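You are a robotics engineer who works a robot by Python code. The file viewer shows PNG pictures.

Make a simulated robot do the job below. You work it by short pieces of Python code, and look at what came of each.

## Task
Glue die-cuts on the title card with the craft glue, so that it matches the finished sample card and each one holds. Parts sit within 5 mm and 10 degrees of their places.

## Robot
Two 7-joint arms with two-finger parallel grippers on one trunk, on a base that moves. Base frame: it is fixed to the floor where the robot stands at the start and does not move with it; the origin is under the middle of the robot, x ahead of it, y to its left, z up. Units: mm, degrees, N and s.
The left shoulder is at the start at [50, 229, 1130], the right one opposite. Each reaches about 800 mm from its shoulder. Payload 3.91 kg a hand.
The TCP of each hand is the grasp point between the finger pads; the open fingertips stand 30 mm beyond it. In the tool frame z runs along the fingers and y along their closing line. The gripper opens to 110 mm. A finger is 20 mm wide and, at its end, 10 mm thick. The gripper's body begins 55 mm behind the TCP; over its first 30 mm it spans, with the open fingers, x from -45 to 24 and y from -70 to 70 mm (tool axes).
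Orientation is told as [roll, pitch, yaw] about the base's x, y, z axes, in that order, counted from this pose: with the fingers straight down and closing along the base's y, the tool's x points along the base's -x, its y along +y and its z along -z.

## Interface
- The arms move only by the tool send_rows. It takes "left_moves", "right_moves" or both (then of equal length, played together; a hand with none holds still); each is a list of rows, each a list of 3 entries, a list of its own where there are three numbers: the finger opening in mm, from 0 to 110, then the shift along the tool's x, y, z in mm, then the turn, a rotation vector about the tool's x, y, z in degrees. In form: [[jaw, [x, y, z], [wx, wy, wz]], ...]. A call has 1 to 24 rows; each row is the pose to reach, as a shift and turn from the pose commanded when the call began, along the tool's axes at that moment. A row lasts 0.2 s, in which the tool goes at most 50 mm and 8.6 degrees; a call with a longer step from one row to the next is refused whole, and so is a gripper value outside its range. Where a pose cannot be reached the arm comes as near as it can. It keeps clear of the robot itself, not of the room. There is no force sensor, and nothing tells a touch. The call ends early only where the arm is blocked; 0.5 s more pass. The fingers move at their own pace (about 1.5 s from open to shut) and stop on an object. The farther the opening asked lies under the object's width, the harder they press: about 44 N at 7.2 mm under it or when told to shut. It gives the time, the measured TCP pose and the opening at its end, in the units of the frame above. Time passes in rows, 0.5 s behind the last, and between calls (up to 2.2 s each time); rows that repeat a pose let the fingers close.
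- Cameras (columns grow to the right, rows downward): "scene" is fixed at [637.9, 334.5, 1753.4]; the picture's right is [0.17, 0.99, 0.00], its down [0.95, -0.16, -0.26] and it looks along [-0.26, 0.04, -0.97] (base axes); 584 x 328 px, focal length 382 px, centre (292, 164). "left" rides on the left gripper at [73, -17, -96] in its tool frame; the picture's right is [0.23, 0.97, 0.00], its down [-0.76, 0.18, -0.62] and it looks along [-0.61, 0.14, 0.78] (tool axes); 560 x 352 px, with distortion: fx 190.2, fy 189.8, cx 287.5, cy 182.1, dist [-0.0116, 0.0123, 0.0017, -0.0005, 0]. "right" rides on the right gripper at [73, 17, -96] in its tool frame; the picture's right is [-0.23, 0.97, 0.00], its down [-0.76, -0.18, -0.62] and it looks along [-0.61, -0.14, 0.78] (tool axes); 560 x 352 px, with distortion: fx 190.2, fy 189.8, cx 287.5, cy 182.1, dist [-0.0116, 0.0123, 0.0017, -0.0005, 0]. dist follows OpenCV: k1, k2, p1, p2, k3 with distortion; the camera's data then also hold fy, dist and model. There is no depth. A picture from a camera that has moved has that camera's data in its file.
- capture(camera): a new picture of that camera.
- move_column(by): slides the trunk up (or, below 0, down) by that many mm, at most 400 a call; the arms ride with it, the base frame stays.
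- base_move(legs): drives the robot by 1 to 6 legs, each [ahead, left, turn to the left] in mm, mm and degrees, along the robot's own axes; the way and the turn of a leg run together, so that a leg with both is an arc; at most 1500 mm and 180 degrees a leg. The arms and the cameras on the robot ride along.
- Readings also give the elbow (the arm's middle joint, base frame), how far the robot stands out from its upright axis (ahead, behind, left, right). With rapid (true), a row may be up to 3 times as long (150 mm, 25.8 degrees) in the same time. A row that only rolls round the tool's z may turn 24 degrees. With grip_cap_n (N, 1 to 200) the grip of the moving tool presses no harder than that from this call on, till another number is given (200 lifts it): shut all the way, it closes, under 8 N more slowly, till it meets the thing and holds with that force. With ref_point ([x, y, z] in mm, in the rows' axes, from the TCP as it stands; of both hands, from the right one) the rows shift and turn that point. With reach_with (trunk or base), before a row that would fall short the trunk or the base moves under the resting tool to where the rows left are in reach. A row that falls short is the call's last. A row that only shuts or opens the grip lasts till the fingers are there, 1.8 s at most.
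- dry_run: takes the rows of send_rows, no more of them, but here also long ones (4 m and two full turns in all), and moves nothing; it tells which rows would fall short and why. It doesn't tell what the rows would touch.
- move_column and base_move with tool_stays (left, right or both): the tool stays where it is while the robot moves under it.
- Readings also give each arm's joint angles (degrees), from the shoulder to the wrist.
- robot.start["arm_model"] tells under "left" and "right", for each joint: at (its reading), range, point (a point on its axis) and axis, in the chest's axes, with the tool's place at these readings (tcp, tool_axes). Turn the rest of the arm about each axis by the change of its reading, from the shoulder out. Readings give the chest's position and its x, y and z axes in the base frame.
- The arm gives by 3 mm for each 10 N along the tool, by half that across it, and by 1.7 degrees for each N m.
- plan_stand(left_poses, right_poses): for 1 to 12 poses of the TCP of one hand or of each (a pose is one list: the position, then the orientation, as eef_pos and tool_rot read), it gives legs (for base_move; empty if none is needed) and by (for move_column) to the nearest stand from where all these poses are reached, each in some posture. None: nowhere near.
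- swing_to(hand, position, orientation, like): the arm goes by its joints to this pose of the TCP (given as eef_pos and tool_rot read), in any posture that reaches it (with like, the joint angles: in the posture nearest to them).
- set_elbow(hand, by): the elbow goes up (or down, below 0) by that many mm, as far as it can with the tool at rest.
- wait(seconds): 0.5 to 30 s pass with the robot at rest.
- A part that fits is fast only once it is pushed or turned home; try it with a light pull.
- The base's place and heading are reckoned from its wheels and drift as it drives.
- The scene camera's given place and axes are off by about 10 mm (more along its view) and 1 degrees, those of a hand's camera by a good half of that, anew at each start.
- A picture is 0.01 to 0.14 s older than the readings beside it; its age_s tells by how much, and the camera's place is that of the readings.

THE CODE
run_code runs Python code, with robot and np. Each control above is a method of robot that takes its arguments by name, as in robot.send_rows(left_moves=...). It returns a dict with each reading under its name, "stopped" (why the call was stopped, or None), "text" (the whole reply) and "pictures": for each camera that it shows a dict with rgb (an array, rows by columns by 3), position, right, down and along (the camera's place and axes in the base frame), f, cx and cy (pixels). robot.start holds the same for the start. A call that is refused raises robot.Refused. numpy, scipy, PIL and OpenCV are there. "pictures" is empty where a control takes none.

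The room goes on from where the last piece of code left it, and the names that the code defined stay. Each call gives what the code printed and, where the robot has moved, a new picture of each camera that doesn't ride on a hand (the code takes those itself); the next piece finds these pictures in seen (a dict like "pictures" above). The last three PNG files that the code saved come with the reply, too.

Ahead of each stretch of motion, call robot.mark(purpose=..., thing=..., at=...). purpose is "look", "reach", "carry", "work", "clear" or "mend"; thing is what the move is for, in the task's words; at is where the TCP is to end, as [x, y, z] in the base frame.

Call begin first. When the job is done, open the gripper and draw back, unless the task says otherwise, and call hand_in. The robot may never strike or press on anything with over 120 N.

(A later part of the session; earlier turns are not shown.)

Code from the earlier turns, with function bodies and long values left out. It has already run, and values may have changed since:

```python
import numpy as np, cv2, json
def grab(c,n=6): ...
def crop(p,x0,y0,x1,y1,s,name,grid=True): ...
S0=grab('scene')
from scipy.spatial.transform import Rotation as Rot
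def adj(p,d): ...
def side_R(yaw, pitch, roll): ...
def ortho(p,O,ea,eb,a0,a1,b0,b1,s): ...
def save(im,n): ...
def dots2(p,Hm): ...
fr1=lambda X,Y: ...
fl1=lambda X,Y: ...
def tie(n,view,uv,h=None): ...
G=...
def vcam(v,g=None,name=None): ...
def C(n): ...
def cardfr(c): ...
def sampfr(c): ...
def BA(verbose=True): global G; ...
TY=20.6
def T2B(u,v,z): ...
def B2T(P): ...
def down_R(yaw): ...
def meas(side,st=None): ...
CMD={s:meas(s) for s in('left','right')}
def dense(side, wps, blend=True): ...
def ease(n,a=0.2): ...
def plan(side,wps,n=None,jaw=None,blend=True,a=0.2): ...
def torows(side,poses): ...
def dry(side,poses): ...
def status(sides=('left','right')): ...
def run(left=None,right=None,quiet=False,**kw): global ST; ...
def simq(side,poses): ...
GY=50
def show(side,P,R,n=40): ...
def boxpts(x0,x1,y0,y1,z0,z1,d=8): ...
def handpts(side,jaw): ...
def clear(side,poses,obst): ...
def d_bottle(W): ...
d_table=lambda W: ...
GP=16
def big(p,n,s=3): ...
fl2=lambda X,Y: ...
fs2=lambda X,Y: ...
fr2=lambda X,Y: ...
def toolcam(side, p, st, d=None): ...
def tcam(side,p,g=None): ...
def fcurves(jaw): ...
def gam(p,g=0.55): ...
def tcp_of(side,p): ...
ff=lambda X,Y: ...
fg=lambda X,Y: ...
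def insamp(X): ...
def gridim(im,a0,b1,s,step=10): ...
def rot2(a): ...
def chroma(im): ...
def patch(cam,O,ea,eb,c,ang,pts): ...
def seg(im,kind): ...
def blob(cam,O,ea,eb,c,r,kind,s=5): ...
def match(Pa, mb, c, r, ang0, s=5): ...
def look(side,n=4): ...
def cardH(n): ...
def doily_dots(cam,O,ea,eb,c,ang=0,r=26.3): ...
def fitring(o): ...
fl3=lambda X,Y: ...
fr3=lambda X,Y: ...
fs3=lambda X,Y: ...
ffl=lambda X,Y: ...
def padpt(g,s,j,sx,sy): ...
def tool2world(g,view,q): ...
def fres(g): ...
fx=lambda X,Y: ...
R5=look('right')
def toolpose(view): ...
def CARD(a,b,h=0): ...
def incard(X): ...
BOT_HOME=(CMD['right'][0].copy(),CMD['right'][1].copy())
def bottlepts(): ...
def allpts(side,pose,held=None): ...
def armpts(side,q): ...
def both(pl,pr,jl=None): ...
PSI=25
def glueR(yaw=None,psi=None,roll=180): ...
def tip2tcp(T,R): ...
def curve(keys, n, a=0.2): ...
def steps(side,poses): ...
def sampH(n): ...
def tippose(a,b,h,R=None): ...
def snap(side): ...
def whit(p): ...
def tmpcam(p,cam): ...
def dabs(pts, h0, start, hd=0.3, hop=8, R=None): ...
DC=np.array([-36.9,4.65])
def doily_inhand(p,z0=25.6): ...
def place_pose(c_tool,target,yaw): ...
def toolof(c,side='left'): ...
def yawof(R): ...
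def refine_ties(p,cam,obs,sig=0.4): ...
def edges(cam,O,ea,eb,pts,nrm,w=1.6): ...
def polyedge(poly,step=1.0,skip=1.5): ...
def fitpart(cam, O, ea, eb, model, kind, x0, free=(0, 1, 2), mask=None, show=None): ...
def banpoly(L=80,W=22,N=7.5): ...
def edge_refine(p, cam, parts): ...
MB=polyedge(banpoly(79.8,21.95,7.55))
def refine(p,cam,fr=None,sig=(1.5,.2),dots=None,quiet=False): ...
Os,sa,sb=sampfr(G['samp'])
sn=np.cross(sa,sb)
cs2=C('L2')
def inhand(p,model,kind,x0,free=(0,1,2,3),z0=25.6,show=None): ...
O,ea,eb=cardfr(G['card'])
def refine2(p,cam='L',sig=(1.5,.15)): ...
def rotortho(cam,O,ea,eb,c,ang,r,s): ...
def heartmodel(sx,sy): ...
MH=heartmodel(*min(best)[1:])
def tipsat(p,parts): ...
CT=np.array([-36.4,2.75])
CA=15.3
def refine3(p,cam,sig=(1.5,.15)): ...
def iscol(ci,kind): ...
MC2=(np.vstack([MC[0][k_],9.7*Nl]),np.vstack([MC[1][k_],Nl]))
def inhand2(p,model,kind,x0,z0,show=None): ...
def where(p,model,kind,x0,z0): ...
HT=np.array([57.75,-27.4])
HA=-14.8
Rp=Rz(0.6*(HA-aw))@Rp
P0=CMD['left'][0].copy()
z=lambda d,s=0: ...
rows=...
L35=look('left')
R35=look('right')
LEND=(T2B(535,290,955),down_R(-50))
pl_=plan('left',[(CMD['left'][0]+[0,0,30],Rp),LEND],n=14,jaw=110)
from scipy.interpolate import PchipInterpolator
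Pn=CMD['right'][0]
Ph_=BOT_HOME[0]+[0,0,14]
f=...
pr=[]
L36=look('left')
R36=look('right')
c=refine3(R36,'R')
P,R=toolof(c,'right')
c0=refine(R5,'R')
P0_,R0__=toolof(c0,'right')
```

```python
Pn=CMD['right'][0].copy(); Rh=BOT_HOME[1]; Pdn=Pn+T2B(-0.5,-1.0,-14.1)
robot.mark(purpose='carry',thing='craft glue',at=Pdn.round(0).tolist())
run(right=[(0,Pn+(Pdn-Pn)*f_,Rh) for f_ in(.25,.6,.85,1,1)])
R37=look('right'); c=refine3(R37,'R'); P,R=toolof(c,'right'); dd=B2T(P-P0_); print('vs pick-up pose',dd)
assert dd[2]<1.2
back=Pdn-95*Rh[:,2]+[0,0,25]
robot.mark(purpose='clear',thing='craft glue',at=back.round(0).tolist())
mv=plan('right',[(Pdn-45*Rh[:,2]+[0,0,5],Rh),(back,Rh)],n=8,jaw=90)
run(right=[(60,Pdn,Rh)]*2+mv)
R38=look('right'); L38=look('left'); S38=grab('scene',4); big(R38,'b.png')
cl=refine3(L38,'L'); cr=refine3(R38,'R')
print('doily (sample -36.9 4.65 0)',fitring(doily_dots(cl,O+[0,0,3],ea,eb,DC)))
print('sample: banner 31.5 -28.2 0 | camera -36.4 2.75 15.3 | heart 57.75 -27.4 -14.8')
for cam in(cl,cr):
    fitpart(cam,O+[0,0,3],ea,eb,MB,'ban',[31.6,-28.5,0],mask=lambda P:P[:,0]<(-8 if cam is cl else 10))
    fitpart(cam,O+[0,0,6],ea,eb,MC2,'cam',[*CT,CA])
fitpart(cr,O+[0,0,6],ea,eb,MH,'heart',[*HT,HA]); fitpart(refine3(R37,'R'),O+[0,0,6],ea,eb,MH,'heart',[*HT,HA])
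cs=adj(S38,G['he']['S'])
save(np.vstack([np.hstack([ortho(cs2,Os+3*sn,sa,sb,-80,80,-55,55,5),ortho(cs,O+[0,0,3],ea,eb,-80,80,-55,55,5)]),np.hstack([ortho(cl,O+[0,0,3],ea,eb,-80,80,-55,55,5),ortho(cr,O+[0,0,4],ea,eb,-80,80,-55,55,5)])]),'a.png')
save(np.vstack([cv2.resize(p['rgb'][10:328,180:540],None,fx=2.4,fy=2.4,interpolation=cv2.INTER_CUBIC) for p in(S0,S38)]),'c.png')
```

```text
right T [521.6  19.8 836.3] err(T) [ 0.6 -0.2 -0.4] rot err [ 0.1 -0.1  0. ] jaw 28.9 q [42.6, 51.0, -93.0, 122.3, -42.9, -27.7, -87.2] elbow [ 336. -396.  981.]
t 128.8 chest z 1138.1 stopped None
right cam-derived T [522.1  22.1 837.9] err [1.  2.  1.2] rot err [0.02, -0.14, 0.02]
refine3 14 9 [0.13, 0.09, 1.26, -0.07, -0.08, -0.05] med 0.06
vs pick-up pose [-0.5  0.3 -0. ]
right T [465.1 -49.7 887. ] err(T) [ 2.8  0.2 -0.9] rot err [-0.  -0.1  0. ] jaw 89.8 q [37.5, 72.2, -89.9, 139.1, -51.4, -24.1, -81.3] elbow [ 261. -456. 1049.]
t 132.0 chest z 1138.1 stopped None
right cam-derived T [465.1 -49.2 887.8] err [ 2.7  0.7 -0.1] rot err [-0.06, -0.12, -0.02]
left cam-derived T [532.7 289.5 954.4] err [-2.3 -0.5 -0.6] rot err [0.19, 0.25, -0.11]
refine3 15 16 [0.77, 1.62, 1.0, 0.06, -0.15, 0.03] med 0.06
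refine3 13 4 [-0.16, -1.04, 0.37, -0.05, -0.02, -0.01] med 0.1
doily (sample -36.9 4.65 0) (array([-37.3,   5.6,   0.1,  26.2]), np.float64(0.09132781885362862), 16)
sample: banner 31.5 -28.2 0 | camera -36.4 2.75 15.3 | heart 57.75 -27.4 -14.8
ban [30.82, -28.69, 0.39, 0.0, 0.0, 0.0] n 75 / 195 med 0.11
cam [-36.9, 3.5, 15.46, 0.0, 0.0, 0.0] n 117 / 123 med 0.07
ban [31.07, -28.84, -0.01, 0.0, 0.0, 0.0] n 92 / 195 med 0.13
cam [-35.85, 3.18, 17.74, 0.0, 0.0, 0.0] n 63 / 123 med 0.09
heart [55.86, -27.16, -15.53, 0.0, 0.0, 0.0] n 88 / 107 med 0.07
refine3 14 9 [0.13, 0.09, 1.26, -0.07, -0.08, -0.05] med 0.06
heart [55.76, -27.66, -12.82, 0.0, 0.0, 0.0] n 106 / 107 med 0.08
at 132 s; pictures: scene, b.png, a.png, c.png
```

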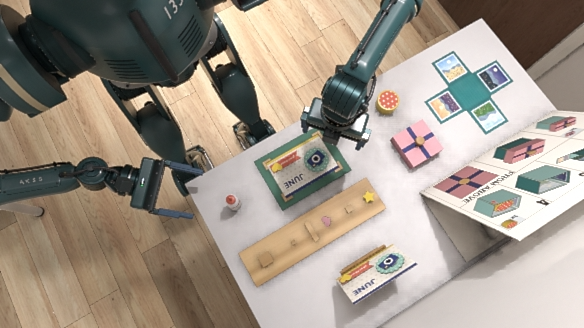

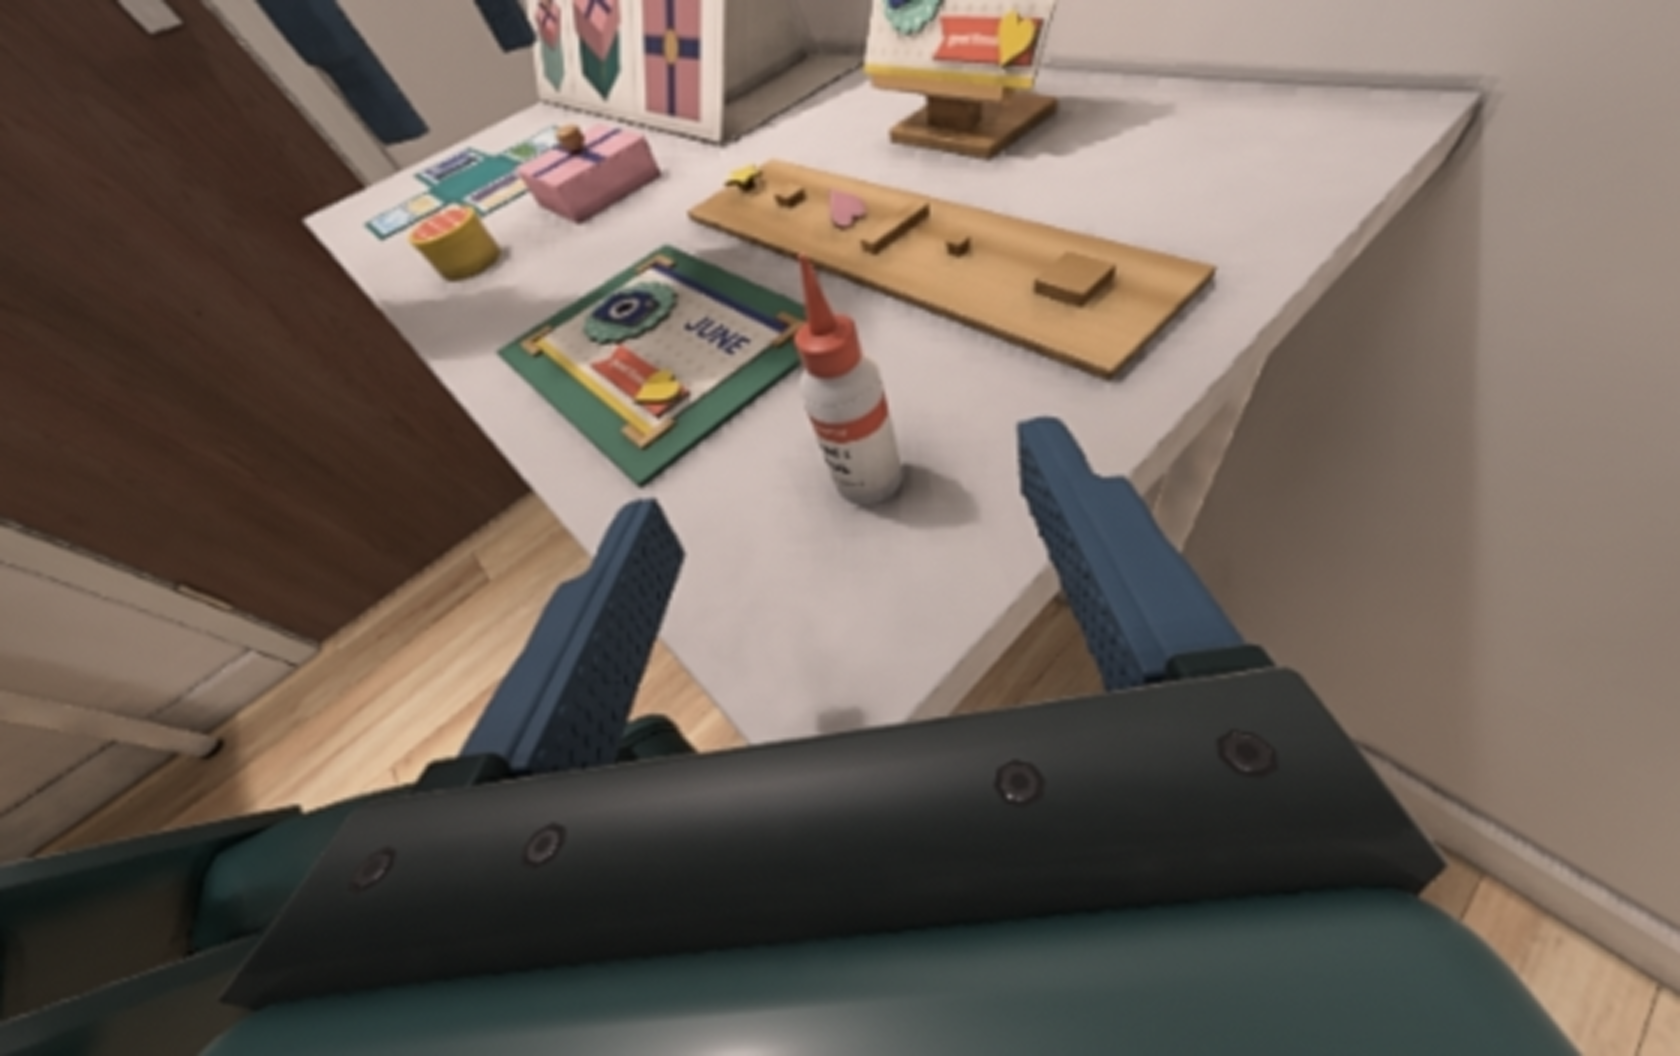

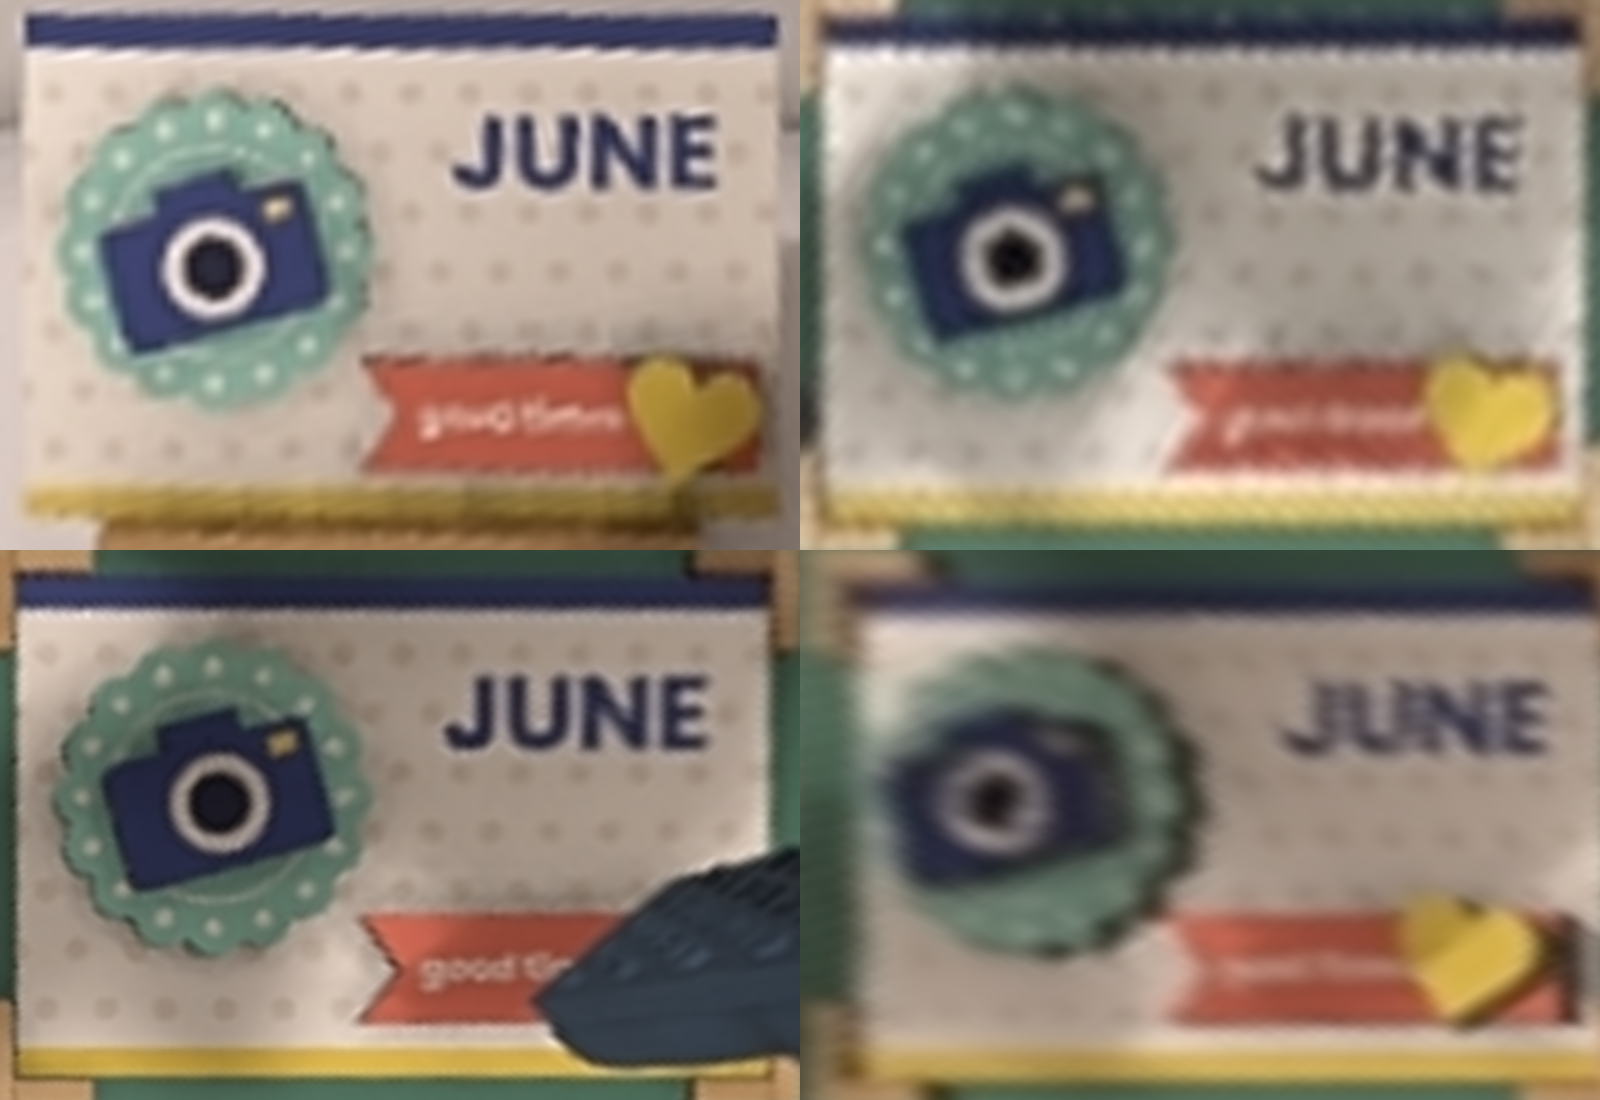

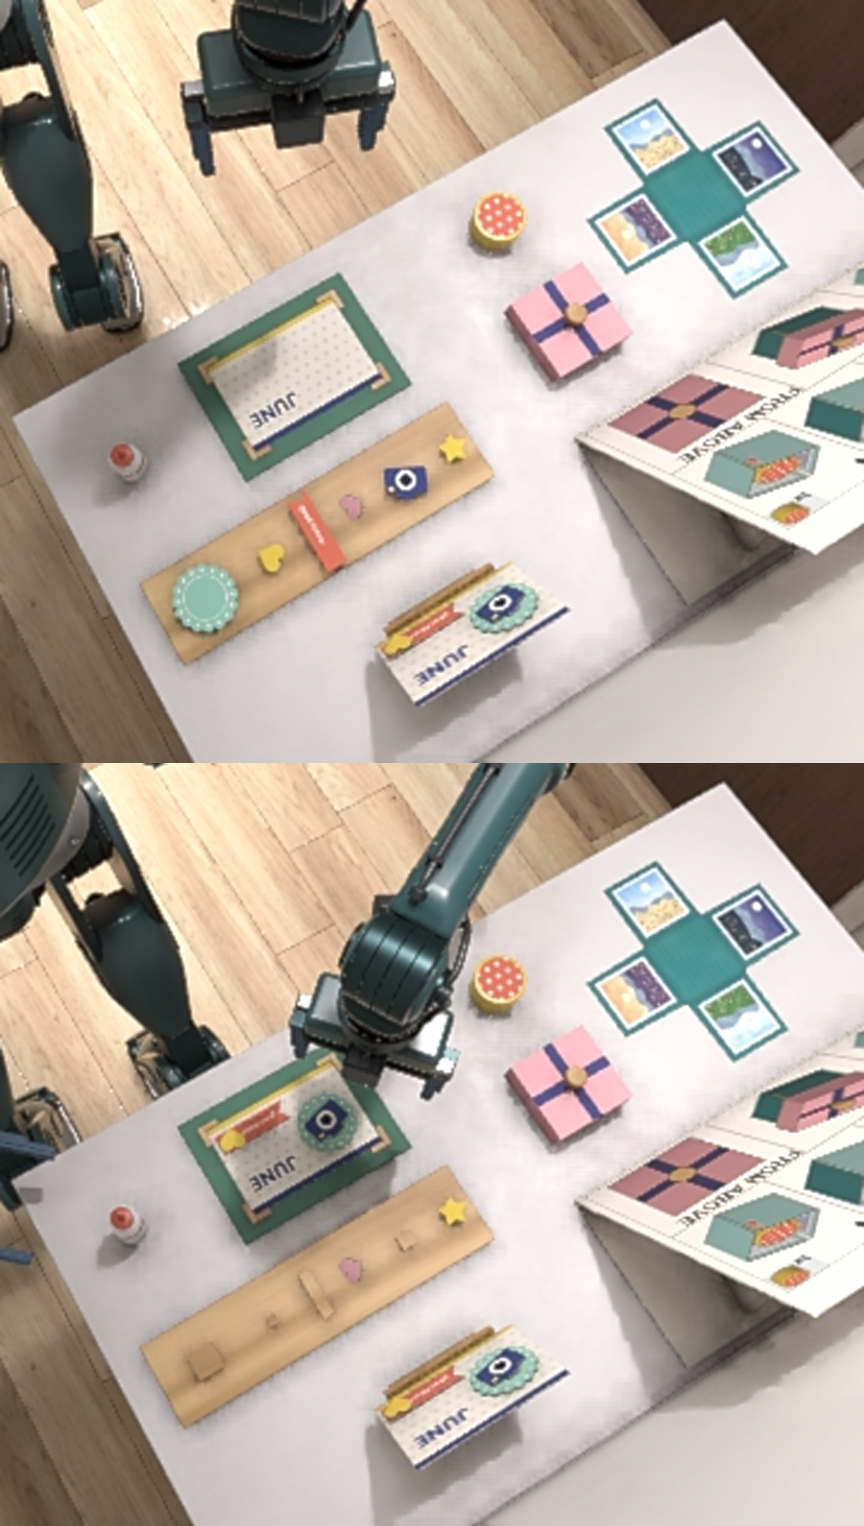

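```python
ST=robot.wait(seconds=20)
R39=look('right'); L39=look('left'); S39=grab('scene',4)
cl=refine3(L39,'L'); cr=refine3(R39,'R'); cs=adj(S39,G['he']['S'])
print('doily',fitring(doily_dots(cl,O+[0,0,3],ea,eb,DC)))
fitpart(cl,O+[0,0,3],ea,eb,MB,'ban',[31.6,-28.5,0],mask=lambda P:P[:,0]<-8); fitpart(cl,O+[0,0,6],ea,eb,MC2,'cam',[*CT,CA])
fitpart(cr,O+[0,0,6],ea,eb,MH,'heart',[*HT,HA]); fitpart(cs,O+[0,0,6],ea,eb,MH,'heart',[*HT,HA])
crop(R39,160,75,310,175,9,'a.png',grid=False); print(ST['left_opening'],ST['right_opening'])
```

```text
right cam-derived T [465.2 -49.  887.8] err [ 2.8  0.9 -0.1] rot err [-0.01, -0.13, 0.01]
left cam-derived T [532.7 289.4 954.4] err [-2.3 -0.6 -0.6] rot err [0.2, 0.26, -0.11]
refine3 15 16 [0.84, 1.57, 0.95, 0.06, -0.15, 0.04] med 0.06
refine3 13 4 [-0.27, -0.78, 0.15, -0.06, -0.03, -0.02] med 0.08
doily (array([-37.3,   5.6,   0.1,  26.2]), np.float64(0.09125766520239421), 16)
ban [30.79, -28.67, 0.4, 0.0, 0.0, 0.0] n 76 / 195 med 0.12
cam [-36.9, 3.52, 15.31, 0.0, 0.0, 0.0] n 118 / 123 med 0.08
heart [55.98, -27.65, -14.59, 0.0, 0.0, 0.0] n 90 / 107 med 0.08
heart [57.75, -28.3, -11.02, 0.0, 0.0, 0.0] n 76 / 107 med 0.09
109.9 89.8
at 152 s; pictures: scene, a.png
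```

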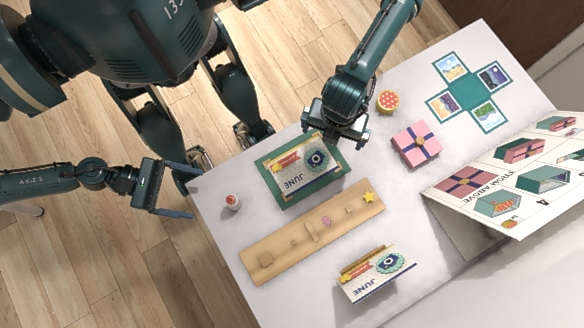

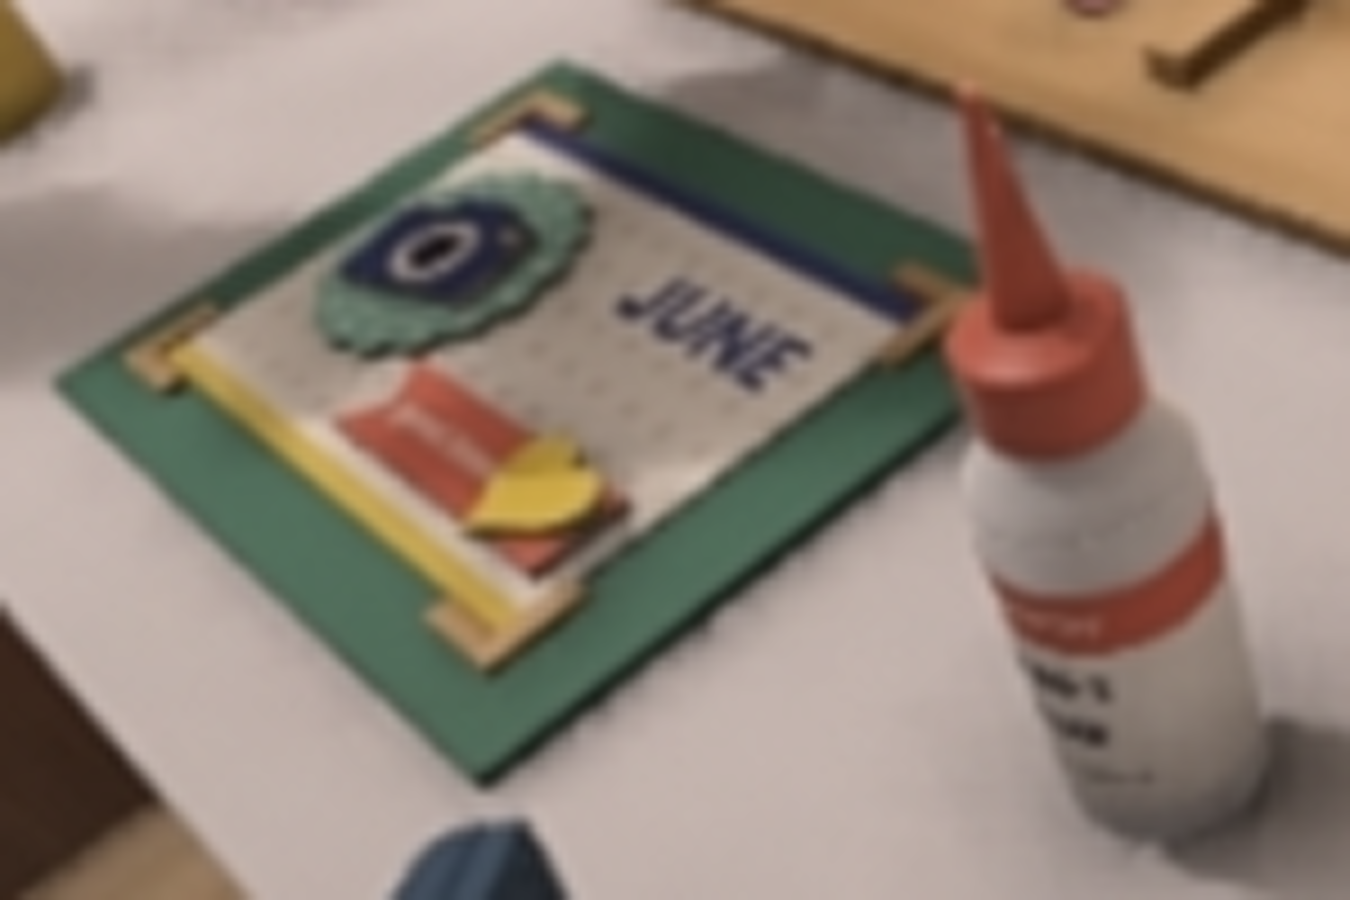

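Request:
hand_in()

```text
Handed in.
```

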